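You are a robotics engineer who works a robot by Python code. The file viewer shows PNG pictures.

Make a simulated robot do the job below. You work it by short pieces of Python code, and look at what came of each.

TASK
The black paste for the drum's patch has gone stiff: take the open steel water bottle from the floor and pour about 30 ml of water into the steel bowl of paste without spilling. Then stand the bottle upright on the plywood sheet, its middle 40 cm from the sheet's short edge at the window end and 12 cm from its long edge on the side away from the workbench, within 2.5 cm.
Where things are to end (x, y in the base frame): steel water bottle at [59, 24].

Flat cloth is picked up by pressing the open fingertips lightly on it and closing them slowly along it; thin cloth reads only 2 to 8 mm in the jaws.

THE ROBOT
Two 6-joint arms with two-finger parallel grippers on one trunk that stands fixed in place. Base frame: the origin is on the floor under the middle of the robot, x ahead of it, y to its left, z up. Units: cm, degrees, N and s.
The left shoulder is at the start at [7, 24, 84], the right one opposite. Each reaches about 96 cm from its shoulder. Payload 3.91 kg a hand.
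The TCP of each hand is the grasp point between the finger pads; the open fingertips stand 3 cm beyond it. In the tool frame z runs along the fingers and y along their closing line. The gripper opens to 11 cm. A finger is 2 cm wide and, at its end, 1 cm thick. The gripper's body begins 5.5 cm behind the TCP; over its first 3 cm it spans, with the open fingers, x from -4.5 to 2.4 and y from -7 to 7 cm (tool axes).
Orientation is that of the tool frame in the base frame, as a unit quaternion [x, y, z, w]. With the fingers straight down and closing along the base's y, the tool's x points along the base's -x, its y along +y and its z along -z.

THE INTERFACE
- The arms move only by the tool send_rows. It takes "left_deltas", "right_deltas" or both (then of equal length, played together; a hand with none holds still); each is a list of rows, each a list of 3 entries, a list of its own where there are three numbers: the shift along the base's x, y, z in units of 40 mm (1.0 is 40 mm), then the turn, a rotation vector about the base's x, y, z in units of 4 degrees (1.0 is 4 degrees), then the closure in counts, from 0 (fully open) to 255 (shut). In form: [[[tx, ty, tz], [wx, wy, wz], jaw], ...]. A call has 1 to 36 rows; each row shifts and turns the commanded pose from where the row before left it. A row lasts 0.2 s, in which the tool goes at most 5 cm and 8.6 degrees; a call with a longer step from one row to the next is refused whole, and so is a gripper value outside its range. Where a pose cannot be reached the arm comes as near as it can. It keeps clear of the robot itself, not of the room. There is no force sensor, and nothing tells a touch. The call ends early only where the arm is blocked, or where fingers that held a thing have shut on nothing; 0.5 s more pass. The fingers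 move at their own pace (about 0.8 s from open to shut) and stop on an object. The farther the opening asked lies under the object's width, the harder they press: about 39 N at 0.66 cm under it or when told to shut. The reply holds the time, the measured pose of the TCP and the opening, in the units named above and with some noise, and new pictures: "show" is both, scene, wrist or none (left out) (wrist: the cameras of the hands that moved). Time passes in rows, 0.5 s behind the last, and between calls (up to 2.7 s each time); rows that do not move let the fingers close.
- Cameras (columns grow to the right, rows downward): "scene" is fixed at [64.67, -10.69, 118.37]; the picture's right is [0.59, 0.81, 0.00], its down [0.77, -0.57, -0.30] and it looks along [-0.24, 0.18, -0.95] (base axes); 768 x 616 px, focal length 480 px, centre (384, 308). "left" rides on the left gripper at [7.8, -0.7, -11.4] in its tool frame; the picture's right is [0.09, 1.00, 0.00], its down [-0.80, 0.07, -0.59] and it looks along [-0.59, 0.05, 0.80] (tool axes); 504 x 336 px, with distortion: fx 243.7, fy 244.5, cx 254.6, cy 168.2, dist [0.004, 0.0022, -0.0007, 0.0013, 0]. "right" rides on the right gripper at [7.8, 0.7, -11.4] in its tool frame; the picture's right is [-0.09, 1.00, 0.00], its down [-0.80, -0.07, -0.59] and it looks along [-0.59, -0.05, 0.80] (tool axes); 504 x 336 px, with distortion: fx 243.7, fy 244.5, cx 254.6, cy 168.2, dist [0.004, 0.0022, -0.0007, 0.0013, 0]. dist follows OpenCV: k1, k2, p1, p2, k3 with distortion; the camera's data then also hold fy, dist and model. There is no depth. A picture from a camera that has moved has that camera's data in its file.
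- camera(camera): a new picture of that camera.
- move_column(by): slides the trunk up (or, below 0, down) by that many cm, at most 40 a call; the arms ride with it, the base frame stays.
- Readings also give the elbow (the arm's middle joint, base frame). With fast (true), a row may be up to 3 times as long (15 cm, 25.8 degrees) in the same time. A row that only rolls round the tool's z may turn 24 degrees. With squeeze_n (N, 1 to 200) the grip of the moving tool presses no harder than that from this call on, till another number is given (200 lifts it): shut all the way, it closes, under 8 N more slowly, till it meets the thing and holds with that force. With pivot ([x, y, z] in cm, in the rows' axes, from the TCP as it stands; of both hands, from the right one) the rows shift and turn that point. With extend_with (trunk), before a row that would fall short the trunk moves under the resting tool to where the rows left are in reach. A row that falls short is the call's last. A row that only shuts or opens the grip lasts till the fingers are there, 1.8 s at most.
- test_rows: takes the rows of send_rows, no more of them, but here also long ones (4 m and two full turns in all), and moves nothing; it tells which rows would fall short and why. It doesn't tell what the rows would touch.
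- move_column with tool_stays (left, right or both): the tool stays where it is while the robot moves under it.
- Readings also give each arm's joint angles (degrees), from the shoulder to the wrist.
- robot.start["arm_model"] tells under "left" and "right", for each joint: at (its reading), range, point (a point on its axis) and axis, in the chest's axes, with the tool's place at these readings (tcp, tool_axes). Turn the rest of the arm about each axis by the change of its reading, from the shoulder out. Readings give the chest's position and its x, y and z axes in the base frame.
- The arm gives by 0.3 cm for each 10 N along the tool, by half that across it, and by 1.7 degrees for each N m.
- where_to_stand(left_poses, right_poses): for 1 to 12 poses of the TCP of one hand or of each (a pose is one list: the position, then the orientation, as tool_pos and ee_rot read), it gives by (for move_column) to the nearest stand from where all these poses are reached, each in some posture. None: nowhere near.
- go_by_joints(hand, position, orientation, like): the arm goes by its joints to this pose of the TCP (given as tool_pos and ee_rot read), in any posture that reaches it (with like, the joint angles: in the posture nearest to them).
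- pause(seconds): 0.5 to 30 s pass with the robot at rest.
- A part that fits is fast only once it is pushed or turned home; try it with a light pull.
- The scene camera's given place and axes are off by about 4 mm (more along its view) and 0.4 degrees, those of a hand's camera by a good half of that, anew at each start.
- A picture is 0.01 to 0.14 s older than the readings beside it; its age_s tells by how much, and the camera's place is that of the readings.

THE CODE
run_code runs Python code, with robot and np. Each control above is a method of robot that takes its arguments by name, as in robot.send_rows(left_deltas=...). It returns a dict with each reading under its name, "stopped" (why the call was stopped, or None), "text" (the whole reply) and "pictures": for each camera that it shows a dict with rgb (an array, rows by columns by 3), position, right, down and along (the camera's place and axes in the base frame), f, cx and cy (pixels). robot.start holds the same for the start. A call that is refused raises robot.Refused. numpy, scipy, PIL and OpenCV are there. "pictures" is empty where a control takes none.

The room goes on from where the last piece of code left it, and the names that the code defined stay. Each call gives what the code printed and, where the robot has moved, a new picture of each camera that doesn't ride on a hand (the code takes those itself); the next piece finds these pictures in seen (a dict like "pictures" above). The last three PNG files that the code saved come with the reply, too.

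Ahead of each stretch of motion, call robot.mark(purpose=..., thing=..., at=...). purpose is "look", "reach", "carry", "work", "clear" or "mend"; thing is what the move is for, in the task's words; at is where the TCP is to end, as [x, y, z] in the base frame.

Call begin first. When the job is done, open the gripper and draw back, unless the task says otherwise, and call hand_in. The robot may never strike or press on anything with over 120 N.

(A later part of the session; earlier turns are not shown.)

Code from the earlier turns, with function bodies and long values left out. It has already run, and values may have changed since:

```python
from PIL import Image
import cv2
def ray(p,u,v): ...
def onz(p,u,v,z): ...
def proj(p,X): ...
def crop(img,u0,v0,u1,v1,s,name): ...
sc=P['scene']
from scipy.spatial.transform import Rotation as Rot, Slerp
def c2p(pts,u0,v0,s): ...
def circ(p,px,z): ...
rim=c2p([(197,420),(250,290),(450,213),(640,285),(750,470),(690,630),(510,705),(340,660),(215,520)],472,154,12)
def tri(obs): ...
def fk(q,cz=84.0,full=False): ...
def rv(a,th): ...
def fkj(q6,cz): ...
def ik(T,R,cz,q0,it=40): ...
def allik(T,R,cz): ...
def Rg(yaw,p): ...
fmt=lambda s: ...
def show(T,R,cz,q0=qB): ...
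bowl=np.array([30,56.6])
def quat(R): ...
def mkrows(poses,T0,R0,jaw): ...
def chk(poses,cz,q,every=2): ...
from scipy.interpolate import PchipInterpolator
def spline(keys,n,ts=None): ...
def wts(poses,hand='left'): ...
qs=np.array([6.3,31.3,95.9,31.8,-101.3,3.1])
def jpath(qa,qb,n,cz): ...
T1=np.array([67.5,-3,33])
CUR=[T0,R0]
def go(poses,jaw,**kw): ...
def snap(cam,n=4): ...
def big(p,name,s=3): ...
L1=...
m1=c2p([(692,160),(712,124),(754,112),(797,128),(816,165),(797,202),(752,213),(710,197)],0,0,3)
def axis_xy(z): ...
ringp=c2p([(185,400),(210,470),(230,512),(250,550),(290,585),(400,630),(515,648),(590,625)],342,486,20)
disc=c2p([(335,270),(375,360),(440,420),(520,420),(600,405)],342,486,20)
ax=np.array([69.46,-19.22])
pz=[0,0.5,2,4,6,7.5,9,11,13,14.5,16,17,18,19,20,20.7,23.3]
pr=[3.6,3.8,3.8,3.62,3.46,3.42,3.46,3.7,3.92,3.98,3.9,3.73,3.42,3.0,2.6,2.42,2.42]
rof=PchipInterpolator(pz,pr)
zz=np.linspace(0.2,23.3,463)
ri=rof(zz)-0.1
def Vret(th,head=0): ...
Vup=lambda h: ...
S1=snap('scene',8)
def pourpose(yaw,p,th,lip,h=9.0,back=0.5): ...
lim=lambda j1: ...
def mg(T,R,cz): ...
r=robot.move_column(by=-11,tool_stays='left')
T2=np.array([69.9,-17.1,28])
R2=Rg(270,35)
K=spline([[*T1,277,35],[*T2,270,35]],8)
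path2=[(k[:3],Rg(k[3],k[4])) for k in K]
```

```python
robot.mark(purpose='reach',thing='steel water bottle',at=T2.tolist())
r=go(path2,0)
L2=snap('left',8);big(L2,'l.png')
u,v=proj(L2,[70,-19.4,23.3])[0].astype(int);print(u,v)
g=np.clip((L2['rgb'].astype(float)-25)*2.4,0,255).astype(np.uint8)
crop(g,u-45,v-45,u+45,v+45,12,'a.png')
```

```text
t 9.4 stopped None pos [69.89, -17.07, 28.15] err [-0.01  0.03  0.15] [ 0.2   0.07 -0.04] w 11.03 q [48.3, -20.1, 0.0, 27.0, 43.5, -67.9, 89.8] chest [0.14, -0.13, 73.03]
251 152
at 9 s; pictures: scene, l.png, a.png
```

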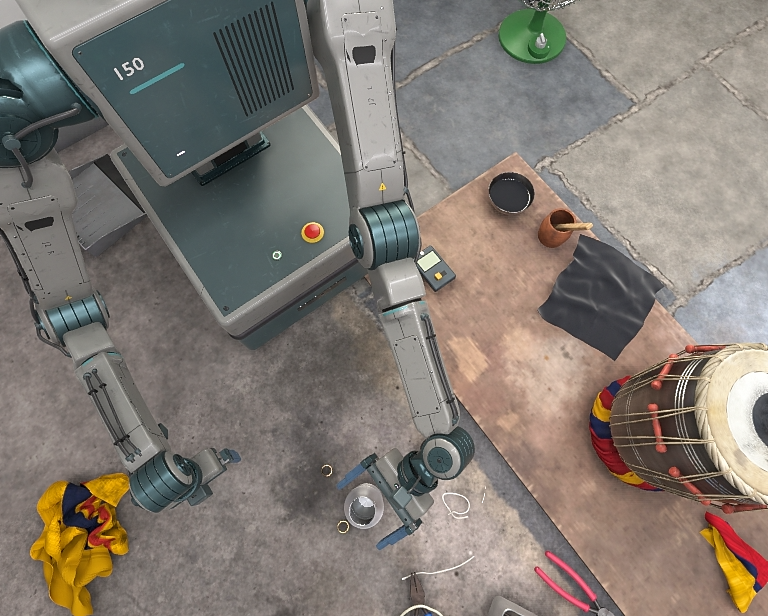

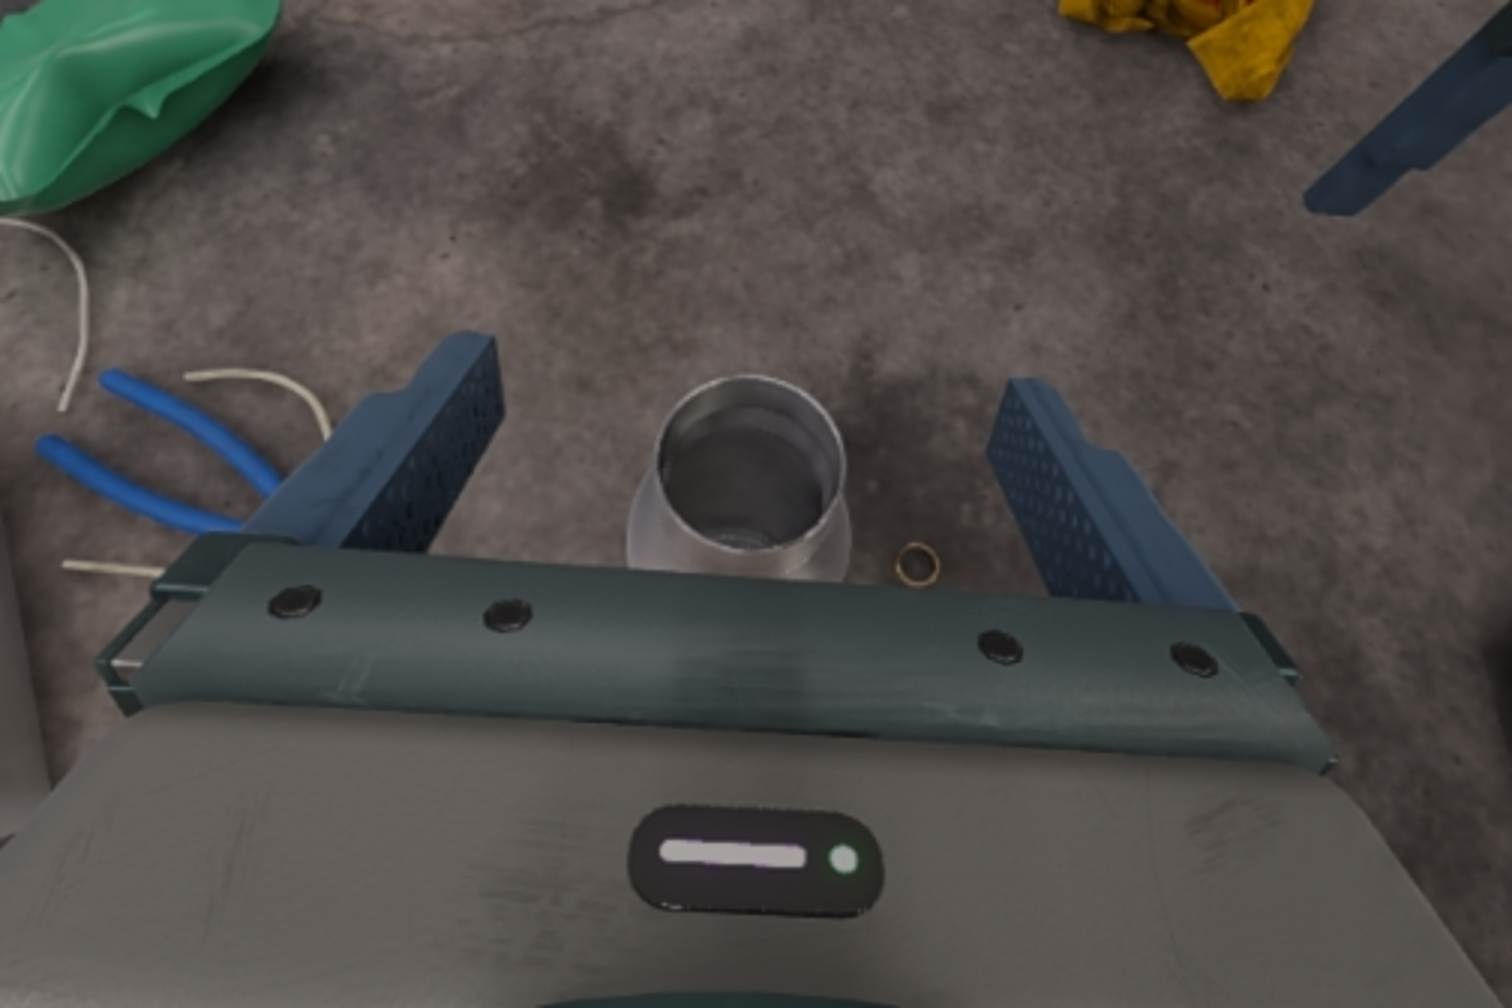

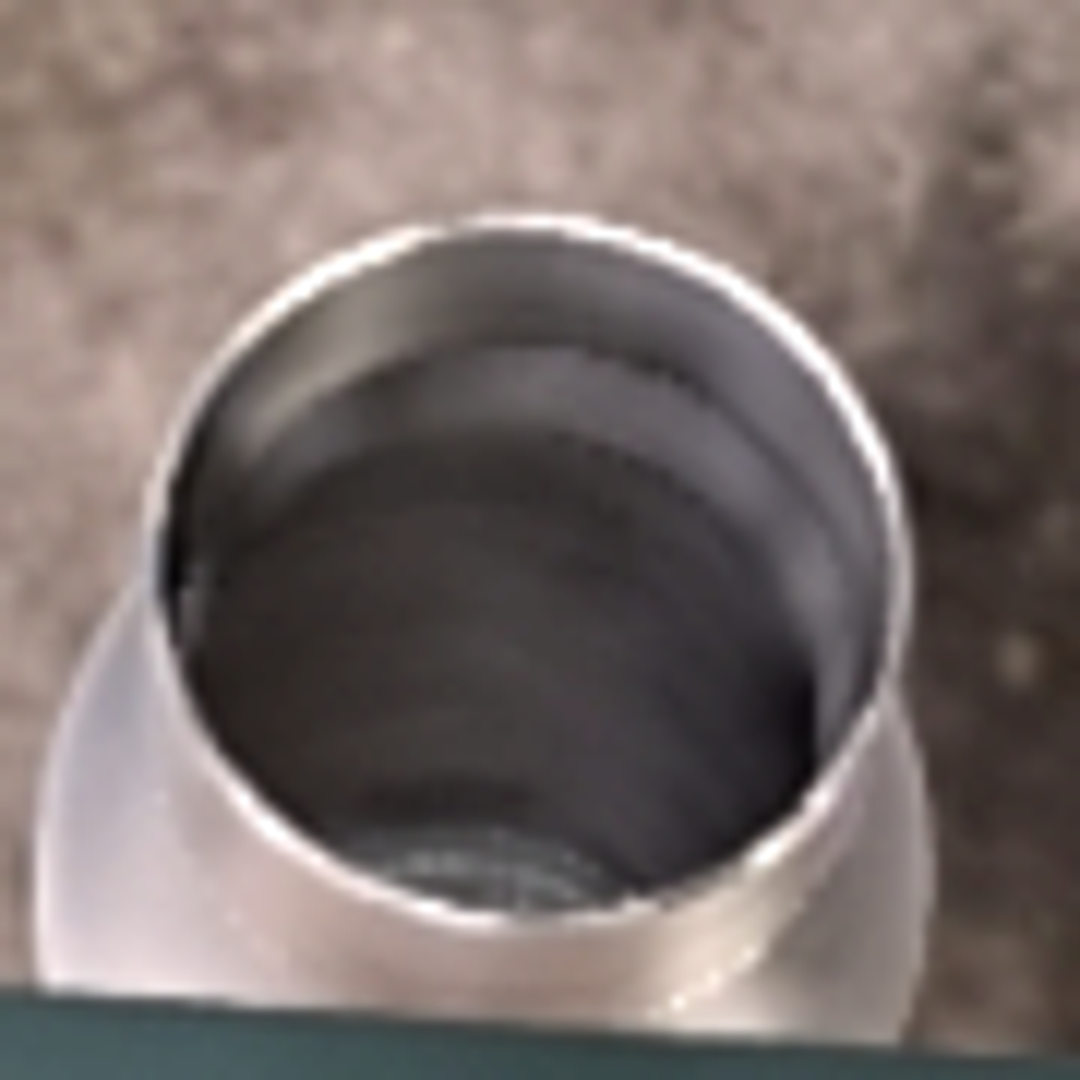

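```python
def c2p(pts,u0,v0,s): return np.array([[u0+x/s-0.5,v0+y/s-0.5] for x,y in pts])
m2=c2p([(152,550),(195,400),(320,275),(530,220),(740,295),(870,460),(902,580),(870,730),(765,855),(520,922),(350,882),(240,800),(170,680)],206,107,12)
for z in [23,23.2,23.4,23.6]: print(z,circ(L2,m2,z),circ(L1,m1,z))
w=c2p([(350,848),(400,830),(470,824),(550,838),(620,875),(470,860)],206,107,12)
cxy=circ(L2,m2,23.3)[0][:2]
for z in [3,4,5,6,7,8,9,10]:
    print(z,round(float(rof(z))-0.1,2),[round(np.hypot(*(onz(L2,u,v,z)[:2]-cxy)),2).item() for u,v in w],round(Vup(z)))
e=c2p([(35,900),(935,900),(45,790),(70,700),(110,620)],206,107,12)
for z in [13,14,15,16,17,18,19]: print(z,round(float(rof(z)),2),[round(np.hypot(*(onz(L2,u,v,z)[:2]-cxy)),2).item() for u,v in e])
print('ring',tri([(L2,917.5/3-.5,565.5/3-.5),(L1,894/3-.5,404/3-.5)]))
g=np.clip((L2['rgb'].astype(float)-35)*5,0,255).astype(np.uint8)
crop(g,225,160,275,190,20,'a.png')
```

```text
23 (array([ 70.11, -19.43,   2.5 ]), np.float64(0.04)) (array([ 70.16, -19.78,   2.44]), np.float64(0.02))
23.2 (array([ 70.11, -19.35,   2.47]), np.float64(0.04)) (array([ 70.14, -19.6 ,   2.42]), np.float64(0.02))
23.4 (array([ 70.12, -19.27,   2.44]), np.float64(0.04)) (array([ 70.12, -19.41,   2.4 ]), np.float64(0.02))
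23.6 (array([ 70.13, -19.19,   2.41]), np.float64(0.04)) (array([ 70.09, -19.22,   2.38]), np.float64(0.02))
3 3.63 [4.09, 4.2, 4.27, 4.32, 4.29, 3.76] 119
4 3.52 [3.82, 3.91, 3.97, 4.02, 4.01, 3.48] 159
5 3.43 [3.55, 3.62, 3.67, 3.73, 3.73, 3.19] 197
6 3.36 [3.27, 3.33, 3.37, 3.43, 3.46, 2.91] 233
7 3.33 [3.01, 3.04, 3.07, 3.13, 3.18, 2.62] 268
8 3.33 [2.74, 2.76, 2.77, 2.84, 2.91, 2.33] 303
9 3.36 [2.49, 2.47, 2.47, 2.54, 2.65, 2.05] 338
10 3.46 [2.24, 2.19, 2.17, 2.25, 2.39, 1.76] 374
13 3.92 [4.29, 4.71, 4.51, 4.75, 4.98]
14 3.97 [4.16, 4.48, 4.3, 4.48, 4.67]
15 3.97 [4.04, 4.27, 4.11, 4.23, 4.36]
16 3.9 [3.94, 4.08, 3.94, 3.99, 4.07]
17 3.73 [3.86, 3.9, 3.78, 3.77, 3.79]
18 3.42 [3.8, 3.75, 3.65, 3.58, 3.53]
19 3.0 [3.76, 3.62, 3.55, 3.41, 3.3]
ring (array([ 59.41, -22.76,   0.5 ]), [array([-0.6,  0.2]), array([ 0.5, -0.1])])
at 9 s; pictures: a.png
```

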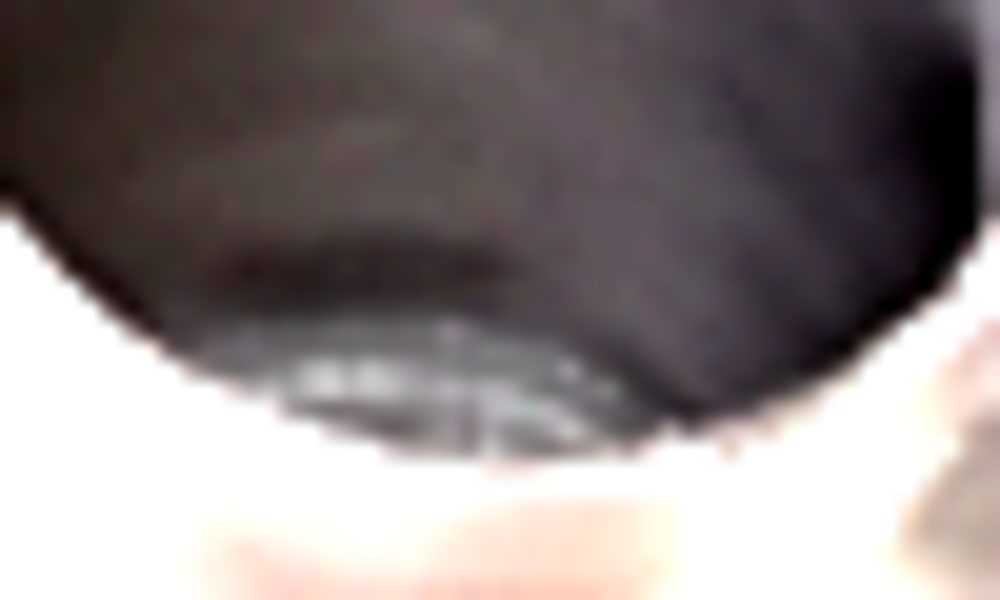

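```python
PG=16
T3=np.array([69.9,-17.1,31.3])
K=spline([[*T2,270,35],[*T3,273,PG]],5)
path3=[(k[:3],Rg(k[3],k[4])) for k in K]
tr=robot.test_rows(left_deltas=mkrows(path3+[([70,-18.9,31.3],Rg(273,PG))],*CUR,0))['text'];print(tr,mg([70,-18.9,14.3],Rg(273,PG),56))
if tr.startswith('every'):
    robot.mark(purpose='reach',thing='steel water bottle',at=[70,-18.9,14.3])
    r=go(path3,0)
    r=robot.move_column(by=-7,tool_stays='right');print(r['stopped'],r['left_tool_pos'],r['right_tool_pos'],r['chest position'])
    if r['stopped'] is None:
        r=robot.move_column(by=-10);print(r['text'])
    L3=snap('left');big(L3,'l.png')
```

```text
every row is in reach ([47.5, -19.3, 24.2], np.float64(1.5))
t 11.2 stopped None pos [69.94, -17.18, 31.35] err [ 0.04 -0.08  0.05] [-0.09  0.34 -0.12] w 11.03 q [44.8, -18.2, 0.0, 30.3, 64.7, -68.5, 82.1] chest [0.13, -0.12, 73.03]
None [70.01, -17.23, 24.38] [47.32, -39.84, 21.6] [0.05, -0.19, 65.94]
time: 14.6
left_tool_pos: [69.93, -17.21, 14.3]
left_ee_rot: [0.58, -0.549, 0.435, 0.416]
left_gripper_width: 11.03
left_joint angles: [44.7, -18.2, 0.0, 30.7, 64.5, -68.6, 82.4]
left_elbow: [35.67, 11.2, 29.81]
right_tool_pos: [47.25, -39.86, 11.63]
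right_ee_rot: [0.0, 1.0, 0.001, -0.001]
right_gripper_width: 11.01
right_joint angles: [6.3, 28.3, 0.0, 105.6, 30.0, -109.9, 7.7]
right_elbow: [13.08, -43.26, 20.29]
trunk travel left (down, up): [-5.5, 88.5]
chest position: [0.07, -0.16, 56.01]
chest axes: [[1.0, 0.0, -0.0016], [0.0, 1.0, 0.0028], [0.0016, -0.0028, 1.0]]
at 15 s; pictures: scene, l.png
```

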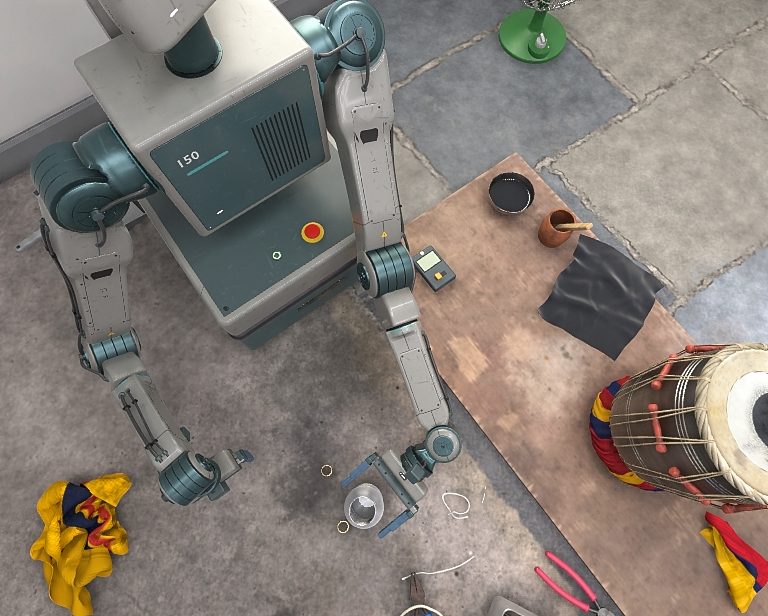

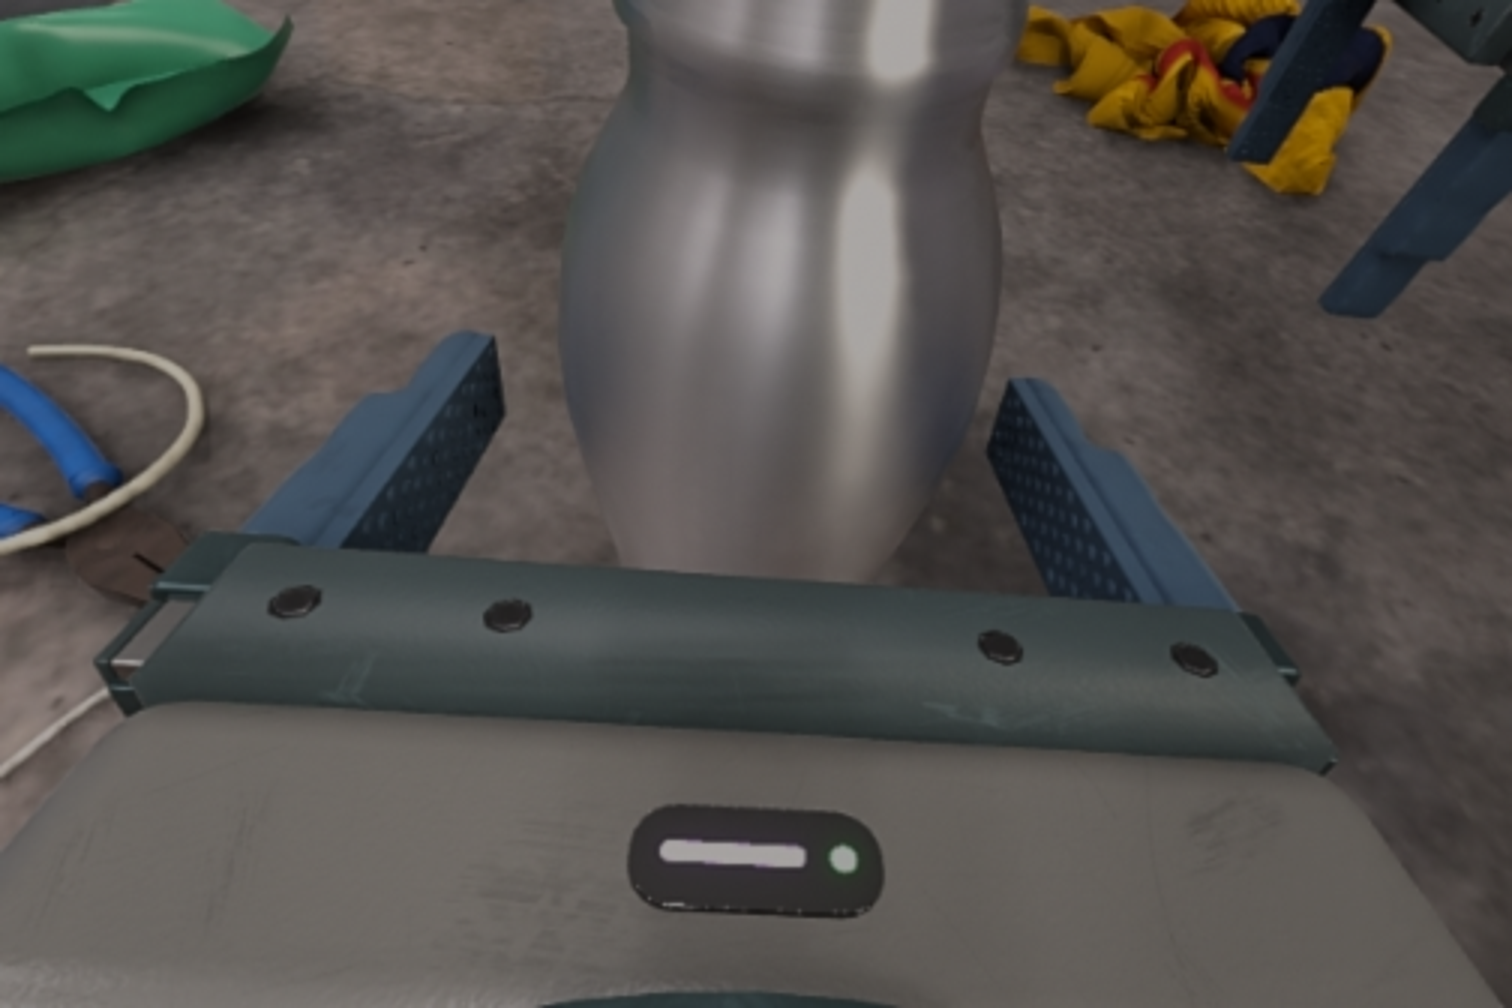

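```python
le=c2p([(612,5),(629,45),(626,80),(606,120),(585,165),(569,220),(561,280),(560,330),(567,395),(582,455),(602,515),(615,555)],0,0,3)
re=c2p([(1028,8),(1008,60),(984,110),(986,150),(996,200),(1001,255),(997,320),(982,385),(958,445),(925,505),(895,555),(880,578)],0,0,3)
c=np.array([70.0,-19.25])
for z in np.arange(8,23.5,1):
    rl=min(np.hypot(*(onz(L3,u,v,z)[:2]-c)) for u,v in le);rr=min(np.hypot(*(onz(L3,u,v,z)[:2]-c)) for u,v in re)
    print(z,round(rl,2),round(rr,2),round((rl+rr)/2,2),round(float(rof(z)),2))
Rm=Rot.from_quat(r['left_ee_rot']).as_matrix();Tm=np.array(r['left_tool_pos'])
print((proj(L3,[Tm+Rm@[1,s*5.515,3] for s in (-1,1)])+.5)*3)
CUR[0]=np.array([69.9,-17.15,14.3])
TG=np.array([69.95,-18.8,14.5]);RG=Rg(273,PG)
print(robot.test_rows(left_deltas=mkrows([(TG,RG),(TG+[0,0.2,1.5],RG),(TG+[0,1.5,4],RG),(TG+[-1,5,7],RG),(TG+[-2,12,9],RG)],*CUR,0))['text'])
```

```text
8.0 3.46 3.85 3.66 3.43
9.0 3.34 3.65 3.49 3.46
10.0 3.34 3.57 3.46 3.56
11.0 3.48 3.63 3.55 3.7
12.0 3.54 3.73 3.64 3.82
13.0 3.74 3.87 3.8 3.92
14.0 3.75 3.91 3.83 3.97
15.0 3.81 3.99 3.9 3.97
16.0 3.83 4.03 3.93 3.9
17.0 3.69 3.95 3.82 3.73
18.0 3.48 3.75 3.61 3.42
19.0 3.1 3.33 3.21 3.0
20.0 2.58 2.77 2.67 2.6
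21.0 2.35 2.67 2.51 2.42
22.0 3.23 2.71 2.97 2.42
23.0 5.56 4.72 5.14 2.42
[[ 499.6686667   338.89268157]
 [1014.03927969  380.61968108]]
left hand would fall short: row 5 (row 5: the arm would meet the robot's body; short by 7.0 cm and 0.0 degrees; the last pose is in reach with the trunk moved by 5.0 cm; with extend_with the robot looks for a place from which the rows are in reach)
at 15 s; pictures: scene
```

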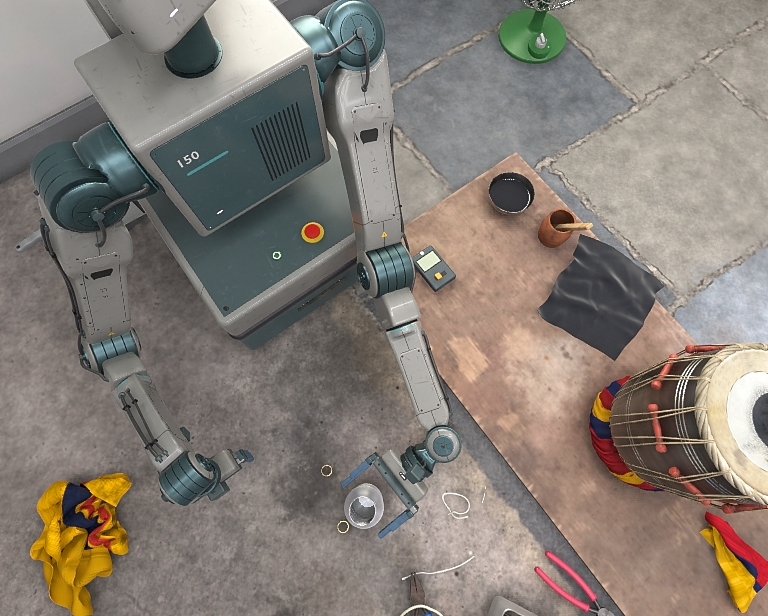

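```python
TG=np.array([69.78,-18.7,15.3])
Ta=CUR[0].copy()
pp=[(Ta+(TG-Ta)*s,RG) for s in (0.4,0.8,1,1,1,1)];jw=[15,32,48,62,76,255]
tr=robot.test_rows(left_deltas=mkrows(pp,*CUR,jw))['text'];print(tr)
if tr.startswith('every'):
    robot.mark(purpose='reach',thing='steel water bottle',at=TG.tolist())
    r=go(pp,jw)
    L4=snap('left',6);big(L4,'l.png')
    RG_meas=Rot.from_quat(r['left_ee_rot']).as_matrix();TG_meas=np.array(r['left_tool_pos'])
    S4=snap('scene');crop(S4['rgb'],324,466,404,546,12,'a.png')
```

```text
every row is in reach
t 17.7 stopped None pos [69.86, -18.69, 15.25] err [ 0.08  0.01 -0.05] [-0.02  0.05 -0.1 ] w 7.73 q [44.9, -19.6, 0.0, 31.2, 63.6, -67.8, 83.4] chest [0.08, -0.16, 56.02]
at 18 s; pictures: scene, l.png, a.png
```

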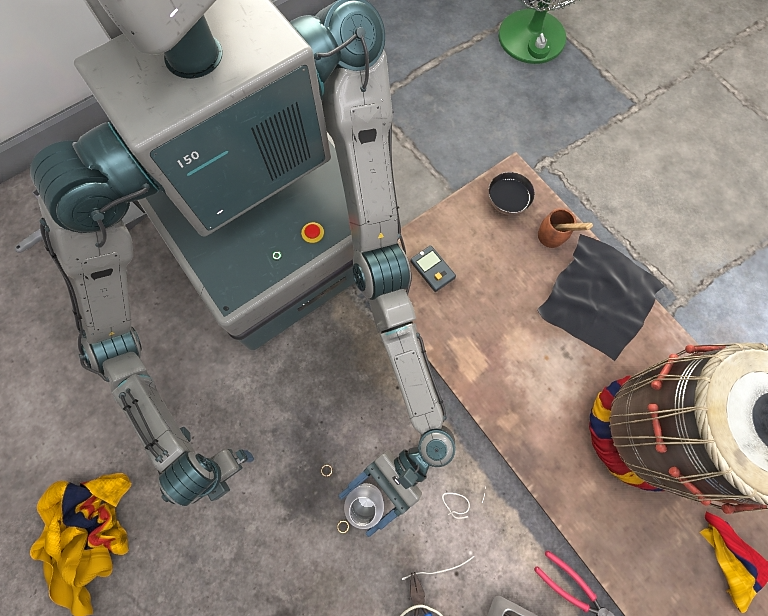

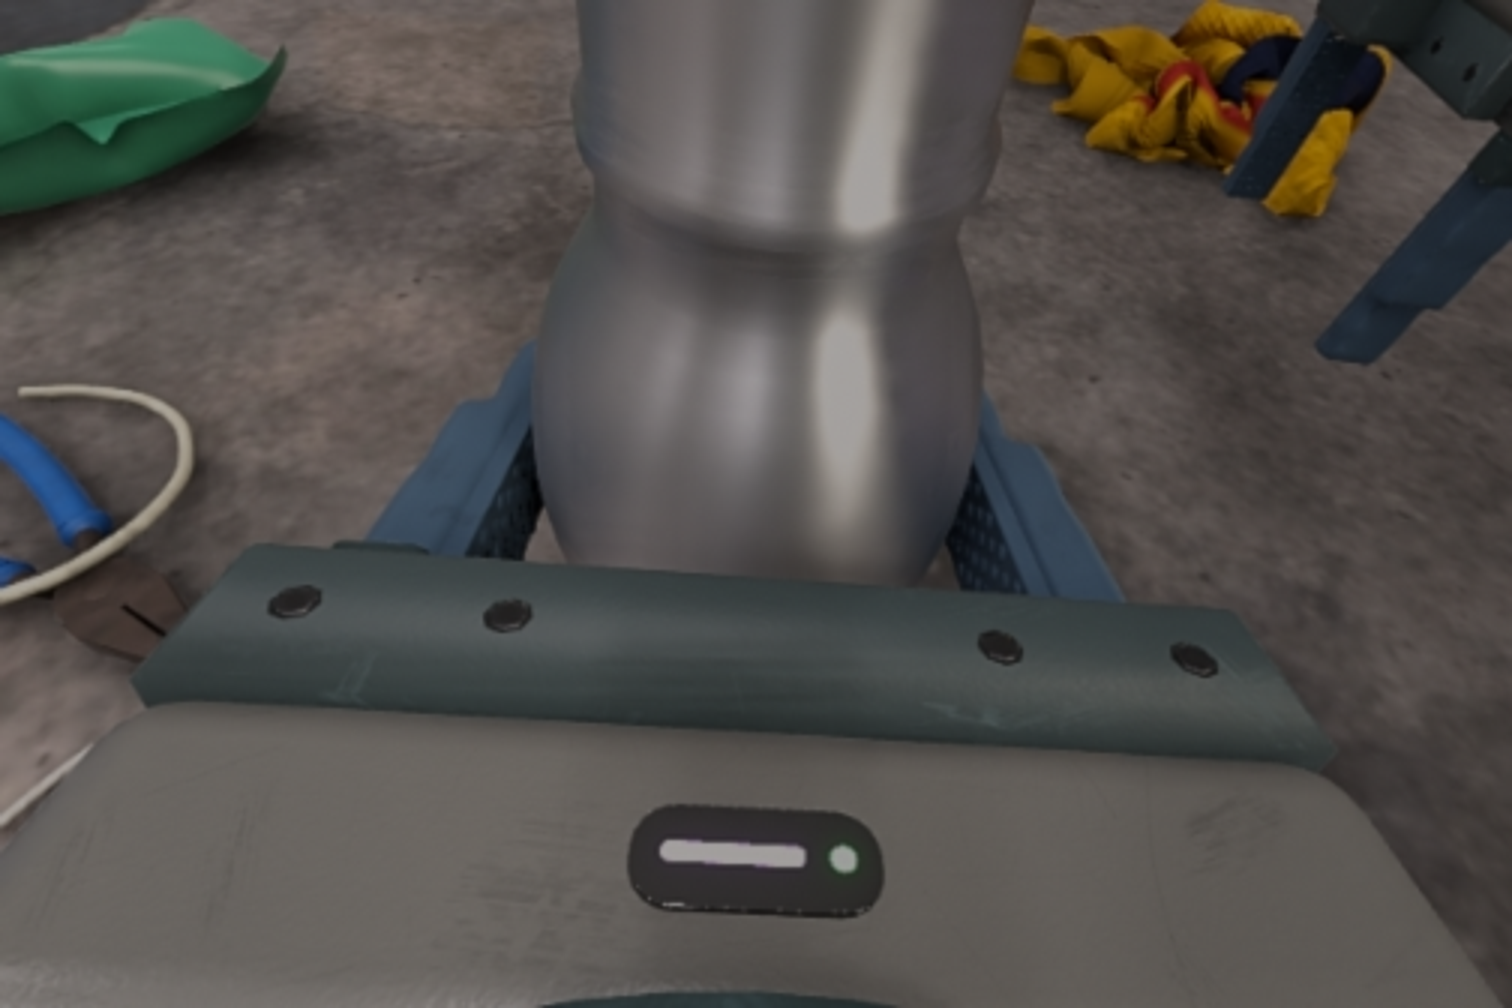

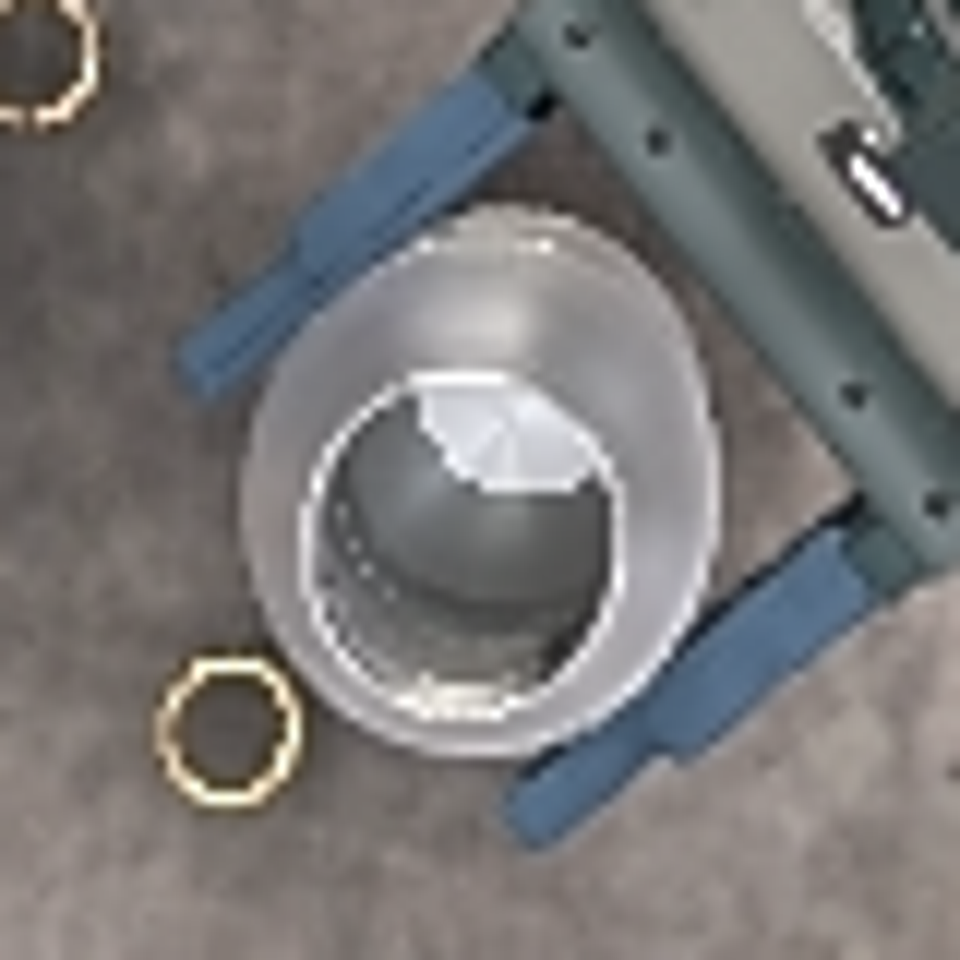

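```python
robot.mark(purpose='carry',thing='steel water bottle',at=[69.8,-18.7,32.3])
r=robot.move_column(by=17);print(r['text'])
CUR[0]=TG+[0,0,17]
L5=snap('left',6);big(L5,'l.png',2)
HH=8.2;BK=0.55
def ppose(yaw,th,lip): return pourpose(yaw,PG,th,lip,HH,BK)
def camat(T,R):
    p=dict(L4);Rm=RG_meas
    p['position']=T+R@(Rm.T@(L4['position']-TG_meas))
    for k in ['right','down','along']:p[k]=R@Rm.T@L4[k]
    return p
ang=np.radians(np.arange(0,360,4))
ring=lambda c,r,z:np.c_[c[0]+r*np.cos(ang),c[1]+r*np.sin(ang),z+0*ang]
tiles=[]
for yaw,th,lz,bk,side in [(-60,30,27,6,0),(-52,60,20,2,0),(-42,85,12,1.5,0),(-42,85,12,-0.5,1.5)]:
    d=np.array([-np.sin(np.radians(yaw)),np.cos(np.radians(yaw))]);a=np.array([d[1],-d[0]])
    T,R=ppose(yaw,th,np.r_[bowl-d*bk-a*side,lz]);p=camat(T,R);im=L4['rgb'].copy()
    print(T.round(1),ik(T,R,73,[-25,40,65,140,-85,100],80)[0].round())
    for X,col in [(ring(bowl,6.1,6),(255,0,0)),(ring(bowl,5.5,3),(0,255,0))]:
        for (u,v),x in zip(proj(p,X),X):
            if (x-p['position'])@p['along']>1 and abs(u)<2000 and abs(v)<2000: cv2.circle(im,(int(u),int(v)),2,col,-1)
    tiles.append(im)
Image.fromarray(np.vstack([np.hstack(tiles[:2]),np.hstack(tiles[2:])])).save('a.png')
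```

```text
time: 20.5
left_tool_pos: [69.86, -18.77, 32.32]
left_ee_rot: [0.58, -0.549, 0.436, 0.415]
left_gripper_width: 7.73
left_joint angles: [44.8, -19.6, 0.0, 31.3, 63.5, -67.8, 83.5]
left_elbow: [35.34, 10.49, 46.87]
right_tool_pos: [47.35, -39.86, 28.55]
right_ee_rot: [0.0, 1.0, 0.001, -0.001]
right_gripper_width: 11.01
right_joint angles: [6.2, 28.1, 0.0, 105.3, 29.8, -109.7, 7.5]
right_elbow: [12.92, -43.23, 37.14]
trunk travel left (down, up): [-22.5, 71.5]
chest position: [0.04, -0.37, 73.03]
chest axes: [[1.0, 0.0, -0.0022], [0.0, 1.0, 0.003], [0.0022, -0.003, 1.0]]
[19.2 51.  21.1] [-42.  54.  71. 151. -81.  71.]
[21.5 50.7 18. ] [-30.  46.  60. 146. -90. 103.]
[23.  49.6 13.7] [-21.  38.  46. 146. -95. 125.]
[23.2 52.1 13.7] [ -17.   39.   39.  144. -100.  124.]
at 21 s; pictures: scene, l.png, a.png
```

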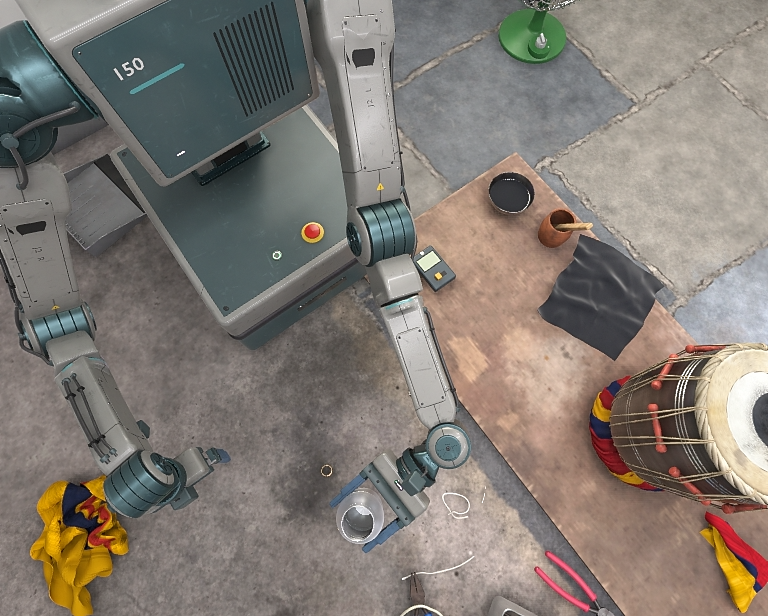

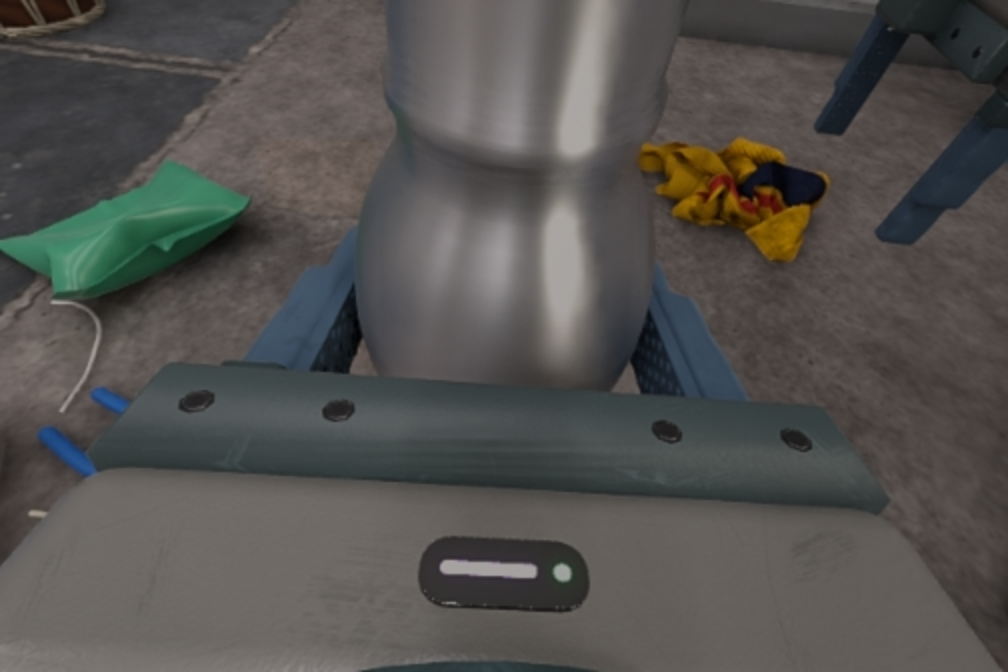

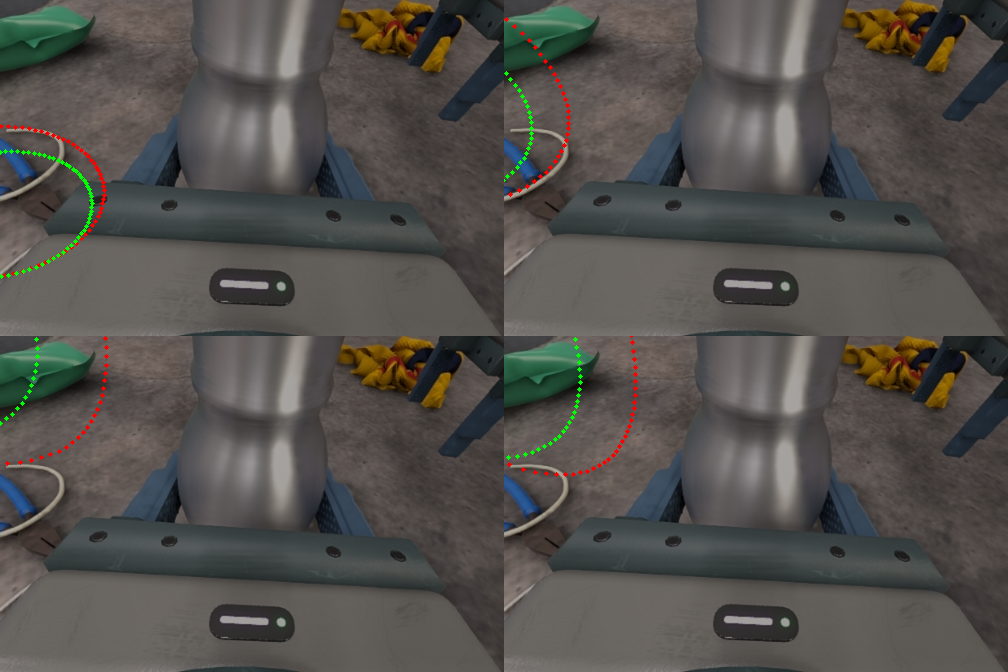

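```python
def Rt(yaw,th):
    a=np.array([np.cos(np.radians(yaw)),np.sin(np.radians(yaw)),0]);return rv(-a,np.radians(th))@Rg(yaw,PG)
keys=[[*CUR[0],-87,0],[56,14,30,-75,0],[33,42,26,-66,3],[19.5,53,21,-56,48]]
K=spline(keys,34,[0,0.35,0.7,1])
pc=[(k[:3],Rt(k[3],k[4])) for k in K]
chk(pc,73,[45,-19.6,31,63,-68,83],3)
rows=mkrows(pc,*CUR,255)
print(max(np.linalg.norm(x[0])*4 for x in rows),max(np.linalg.norm(x[1])*4 for x in rows))
tr=robot.test_rows(left_deltas=rows)['text'];print(tr)
if tr.startswith('every'):
    robot.mark(purpose='carry',thing='steel water bottle',at=[19.5,53,21])
    r=go(pc,255)
    L6=snap('left',6);big(L6,'l.png')
```

```text
0 [ 69.3 -17.1  32.2] True [ 42 -19  36  62 -69  85] m 4.3 elb [34. 11. 46.] wr [68.  1. 37.]
3 [ 67.5 -11.   31.9] True [ 33 -15  53  62 -75  91] m 7.9 elb [30. 13. 41.] wr [66.  7. 37.]
6 [64.6 -3.4 31.4] True [ 25  -9  67  65 -79  96] m 13.6 elb [26. 17. 37.] wr [62. 15. 37.]
9 [60.6  5.3 30.8] True [ 17  -1  79  72 -80  99] m 22.1 elb [21. 23. 34.] wr [57. 23. 36.]
12 [55.8 14.4 30. ] True [  9  10  87  82 -78 100] m 33.4 elb [15. 31. 33.] wr [51. 32. 35.]
15 [49.1 24.1 28.9] True [ -2  25  93  98 -72  96] m 43.3 elb [ 7. 41. 36.] wr [43. 42. 34.]
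18 [41.2 33.6 27.7] True [-16  41  94 119 -65  84] m 45.0 elb [ 0. 51. 43.] wr [35. 51. 33.]
21 [34.1 41.  26.3] True [-30  52  90 139 -62  67] m 25.4 elb [-4. 56. 50.] wr [27. 58. 31.]
24 [28.8 45.9 24.8] True [-38  57  85 150 -66  61] m 14.4 elb [-5. 58. 54.] wr [21. 63. 30.]
27 [24.7 49.5 23.4] True [-40  57  78 153 -73  68] m 11.5 elb [-6. 58. 55.] wr [17. 66. 28.]
30 [21.6 51.8 22. ] True [-39  55  70 152 -82  80] m 12.3 elb [-6. 58. 53.] wr [15. 69. 26.]
33 [19.5 53.  21. ] True [-37  53  64 150 -88  90] m 13.6 elb [-6. 57. 52.] wr [13. 70. 25.]
4.213232870577836 5.062403715584116
every row is in reach
t 27.9 stopped None pos [19.51, 52.99, 21.29] err [ 0.01 -0.01  0.29] [ 0.17 -0.19 -0.19] w 7.73 q [-37.6, 53.1, 0.0, 65.1, 150.9, -87.6, 89.4] chest [0.0, -0.01, 73.04]
at 28 s; pictures: scene, l.png
```

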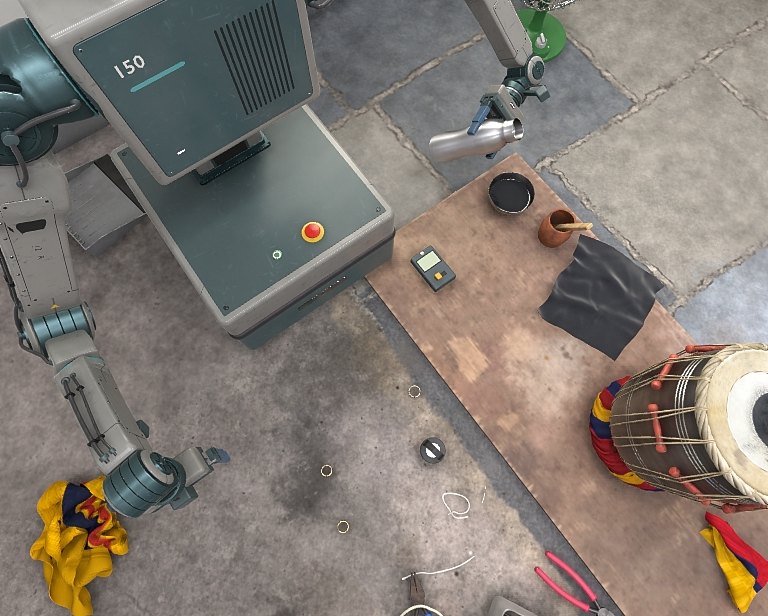

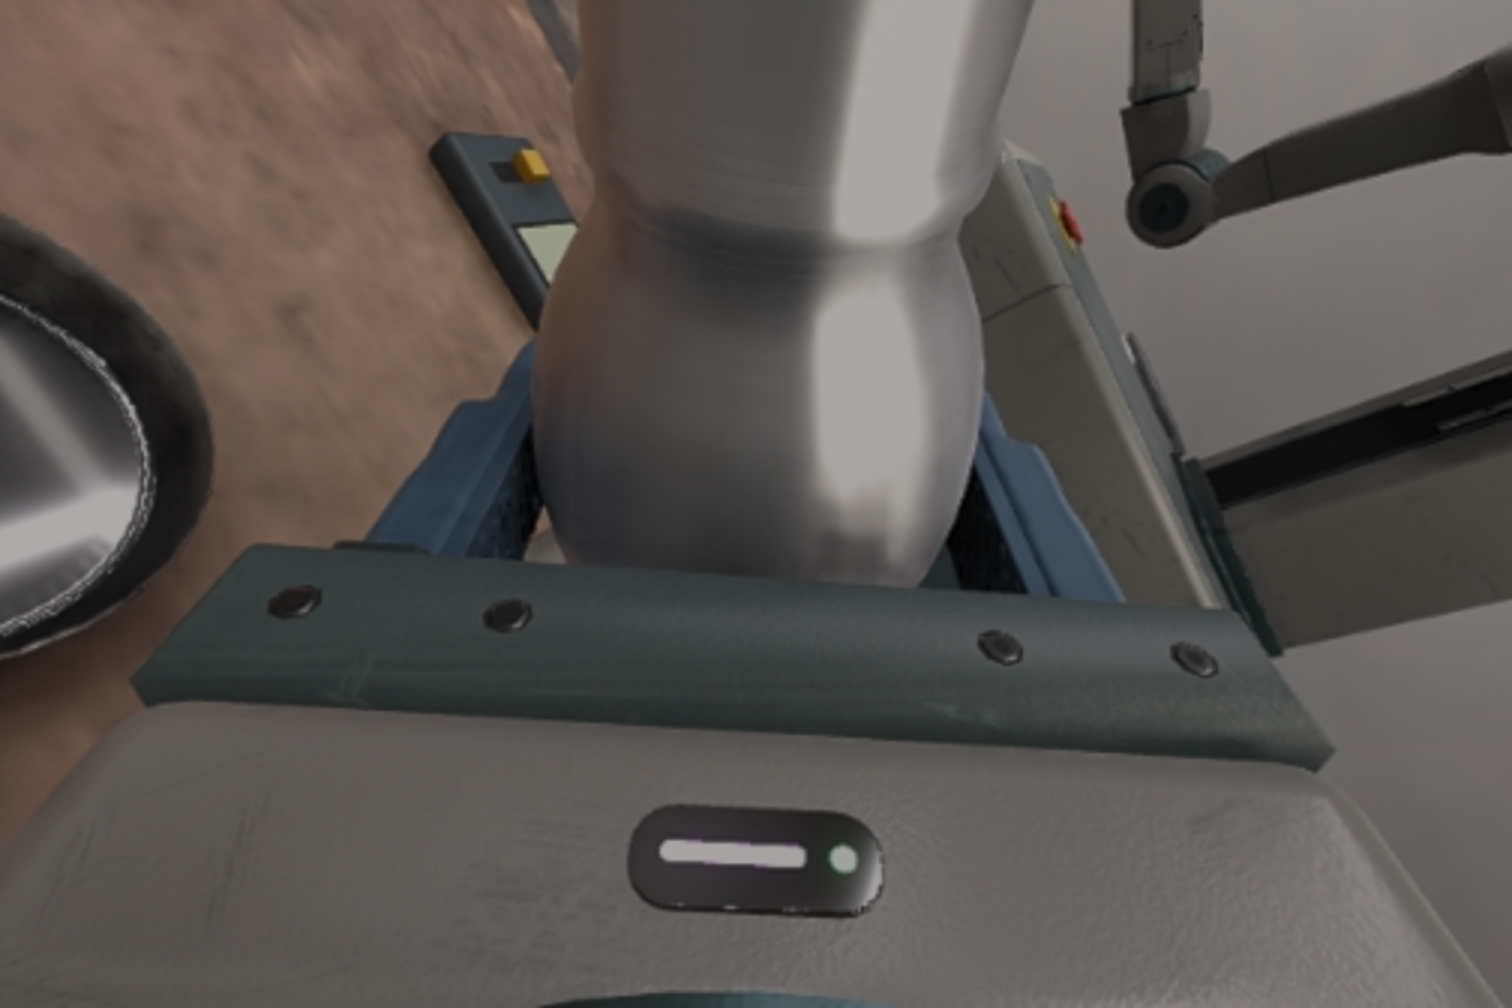

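```python
rim6=c2p([(2,213),(60,245),(120,291),(170,345),(200,400),(214,455),(208,505),(185,545),(140,587),(80,628),(5,657)],0,0,3)
lev6=c2p([(2,294),(50,320),(100,358),(130,403),(148,450),(152,490),(140,530),(110,570),(60,608),(5,637)],0,0,3)
S6=snap('scene',8)
crop(S6['rgb'],482,164,542,224,16,'b.png')
levs=c2p([(365,300),(437,291),(510,300),(565,322),(672,436),(697,520),(680,600)],472,154,12)
for z in [4.5,5,5.5,6,6.5,7]: print('rim',z,circ(L6,rim6+.5,z),circ(sc,rim+.5,z))
for z in [1.5,2,2.5,3,3.5,4]: print('lev',z,circ(L6,lev6+.5,z),circ(sc,levs+.5,z))
print('button',tri([(sc,438.8,276),(L6,536/3,166/3)]))
Tm=np.array(r['left_tool_pos']);Rm=Rot.from_quat(r['left_ee_rot']).as_matrix()
def bpt(T,R,z): return T+R@RG_meas.T@(np.array([69.89,-19.25,z])-TG_meas)
print((proj(sc,[bpt(Tm,Rm,23.5),bpt(Tm,Rm,0)])-[420,90])*8)
crop(S6['rgb'],420,90,540,180,8,'a.png')
```

```text
rim 4.5 (array([30.45, 57.3 ,  6.35]), np.float64(0.1)) (array([29.74, 57.53,  6.19]), np.float64(0.16))
rim 5 (array([30.26, 57.47,  6.22]), np.float64(0.09)) (array([29.89, 57.23,  6.17]), np.float64(0.16))
rim 5.5 (array([30.07, 57.63,  6.08]), np.float64(0.09)) (array([30.04, 56.94,  6.14]), np.float64(0.16))
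rim 6 (array([29.88, 57.8 ,  5.94]), np.float64(0.09)) (array([30.2 , 56.64,  6.11]), np.float64(0.16))
rim 6.5 (array([29.69, 57.97,  5.81]), np.float64(0.09)) (array([30.35, 56.34,  6.09]), np.float64(0.16))
rim 7 (array([29.5 , 58.13,  5.67]), np.float64(0.09)) (array([30.5 , 56.04,  6.06]), np.float64(0.16))
lev 1.5 (array([30.71, 56.97,  5.69]), np.float64(0.09)) (array([29.47, 58.12,  5.59]), np.float64(0.08))
lev 2 (array([30.54, 57.13,  5.58]), np.float64(0.09)) (array([29.62, 57.83,  5.57]), np.float64(0.08))
lev 2.5 (array([30.37, 57.28,  5.47]), np.float64(0.08)) (array([29.77, 57.53,  5.55]), np.float64(0.08))
lev 3 (array([30.2 , 57.44,  5.37]), np.float64(0.08)) (array([29.92, 57.24,  5.52]), np.float64(0.08))
lev 3.5 (array([30.02, 57.59,  5.26]), np.float64(0.08)) (array([30.07, 56.95,  5.5 ]), np.float64(0.08))
lev 4 (array([29.85, 57.74,  5.15]), np.float64(0.08)) (array([30.22, 56.65,  5.47]), np.float64(0.08))
button (array([37.02, 27.07,  3.75]), [array([0.1, 0. ]), array([0.1, 0.1])])
[[774.97510804 304.86885421]
 [132.32279857 470.72851213]]
at 28 s; pictures: b.png, a.png
```

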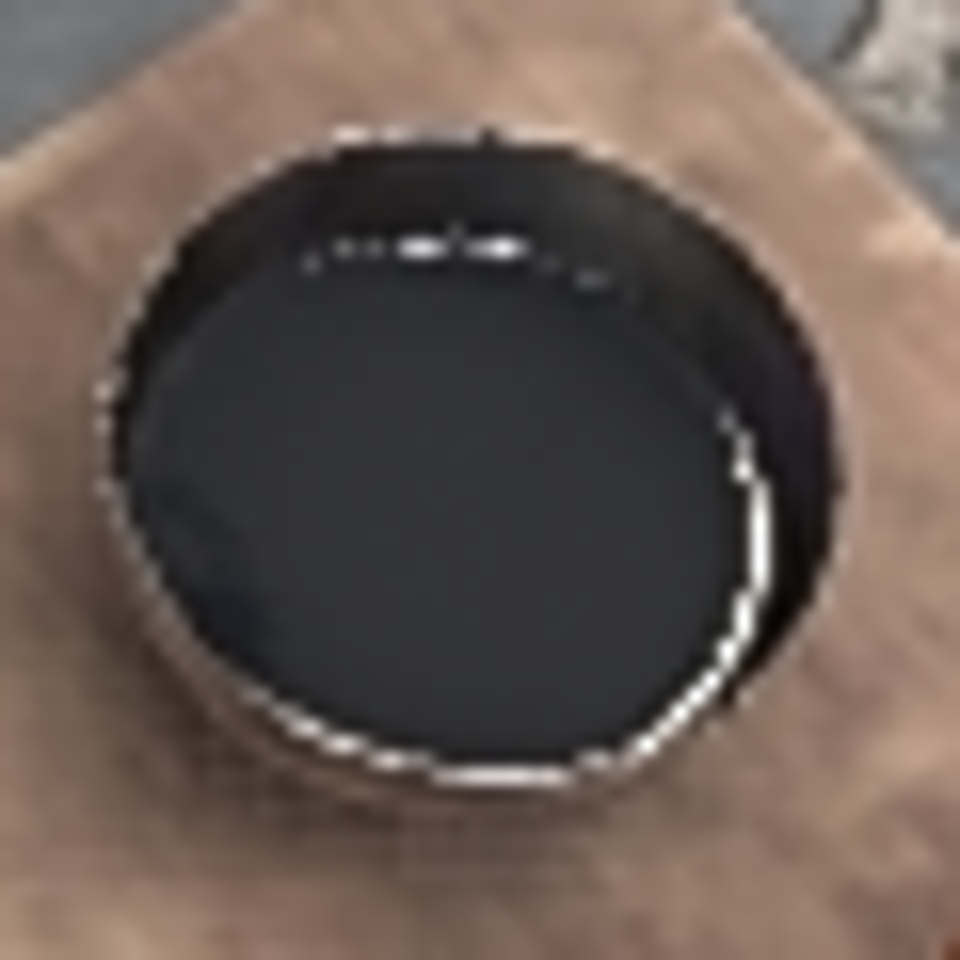

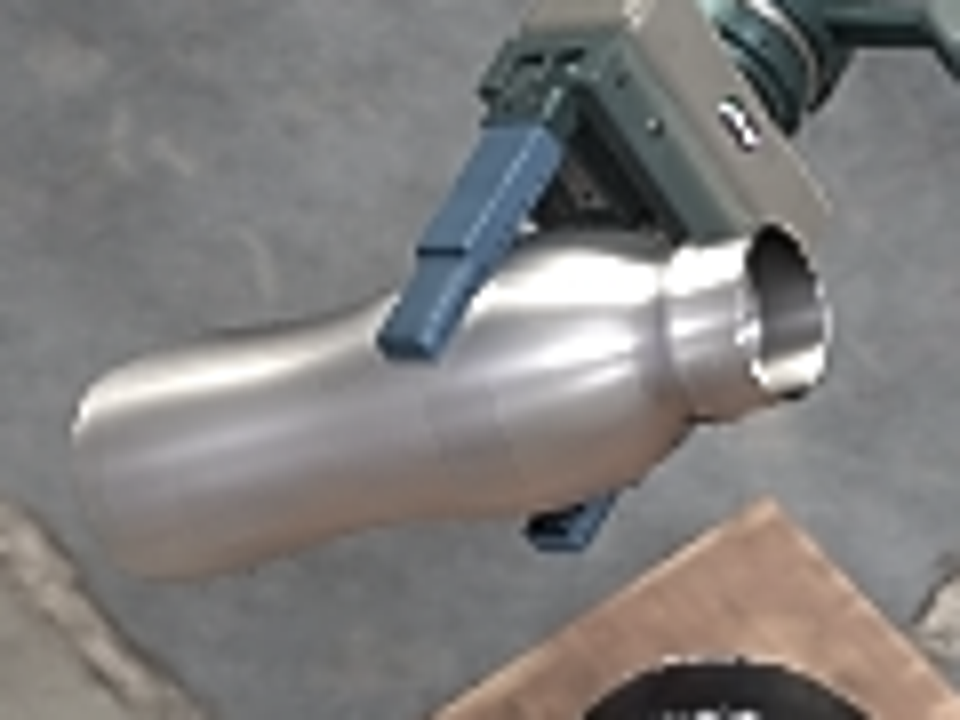

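```python
bowl=np.array([30.05,57.4]);YW=-42
dP=np.array([-np.sin(np.radians(YW)),np.cos(np.radians(YW))]);aP=np.array([dP[1],-dP[0]])
LIP=np.r_[bowl-dP*0.5-aP*0.8,11.2]
Tp,Rp=ppose(YW,80,LIP);print(Tp)
n=16;u=np.arange(1,n+1)/n;s=1-(1-u)**3*(1+2*u)
k0=np.array([*CUR[0],-56,48]);k1=np.array([*Tp,YW,80])
pc=[((k0+(k1-k0)*x)[:3],Rt(*(k0+(k1-k0)*x)[3:])) for x in s]
print('lowest base',min(bpt(T,R,0)[2]-3.8 for T,R in pc))
tr=robot.test_rows(left_deltas=mkrows(pc+[ppose(YW,t,LIP) for t in (84,88,92)],*CUR,255))['text'];print(tr)
def tilt(r):
    Rm=Rot.from_quat(r['left_ee_rot']).as_matrix();return np.degrees(np.arccos((Rm@RG_meas.T)[2,2]))
if tr.startswith('every'):
    robot.mark(purpose='work',thing='pour water into the steel bowl of paste',at=Tp.tolist())
    r=go(pc,255);TH=80;print(tilt(r))
    L7=snap('left',6);big(L7,'l.png')
    S7=snap('scene',4);crop(S7['rgb'],420,120,560,230,8,'a.png')
```

```text
[23.02981216 51.62083488 12.13962355]
lowest base 5.6753038779912055
every row is in reach
t 32.1 stopped None pos [23.06, 51.72, 11.99] err [ 0.03  0.1  -0.15] [0.19 0.09 0.15] w 7.73 q [-15.5, 37.9, 0.0, 36.3, 142.0, -99.4, 118.0] chest [0.02, -0.03, 73.04]
79.86713069200515
at 33 s; pictures: scene, l.png, a.png
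```

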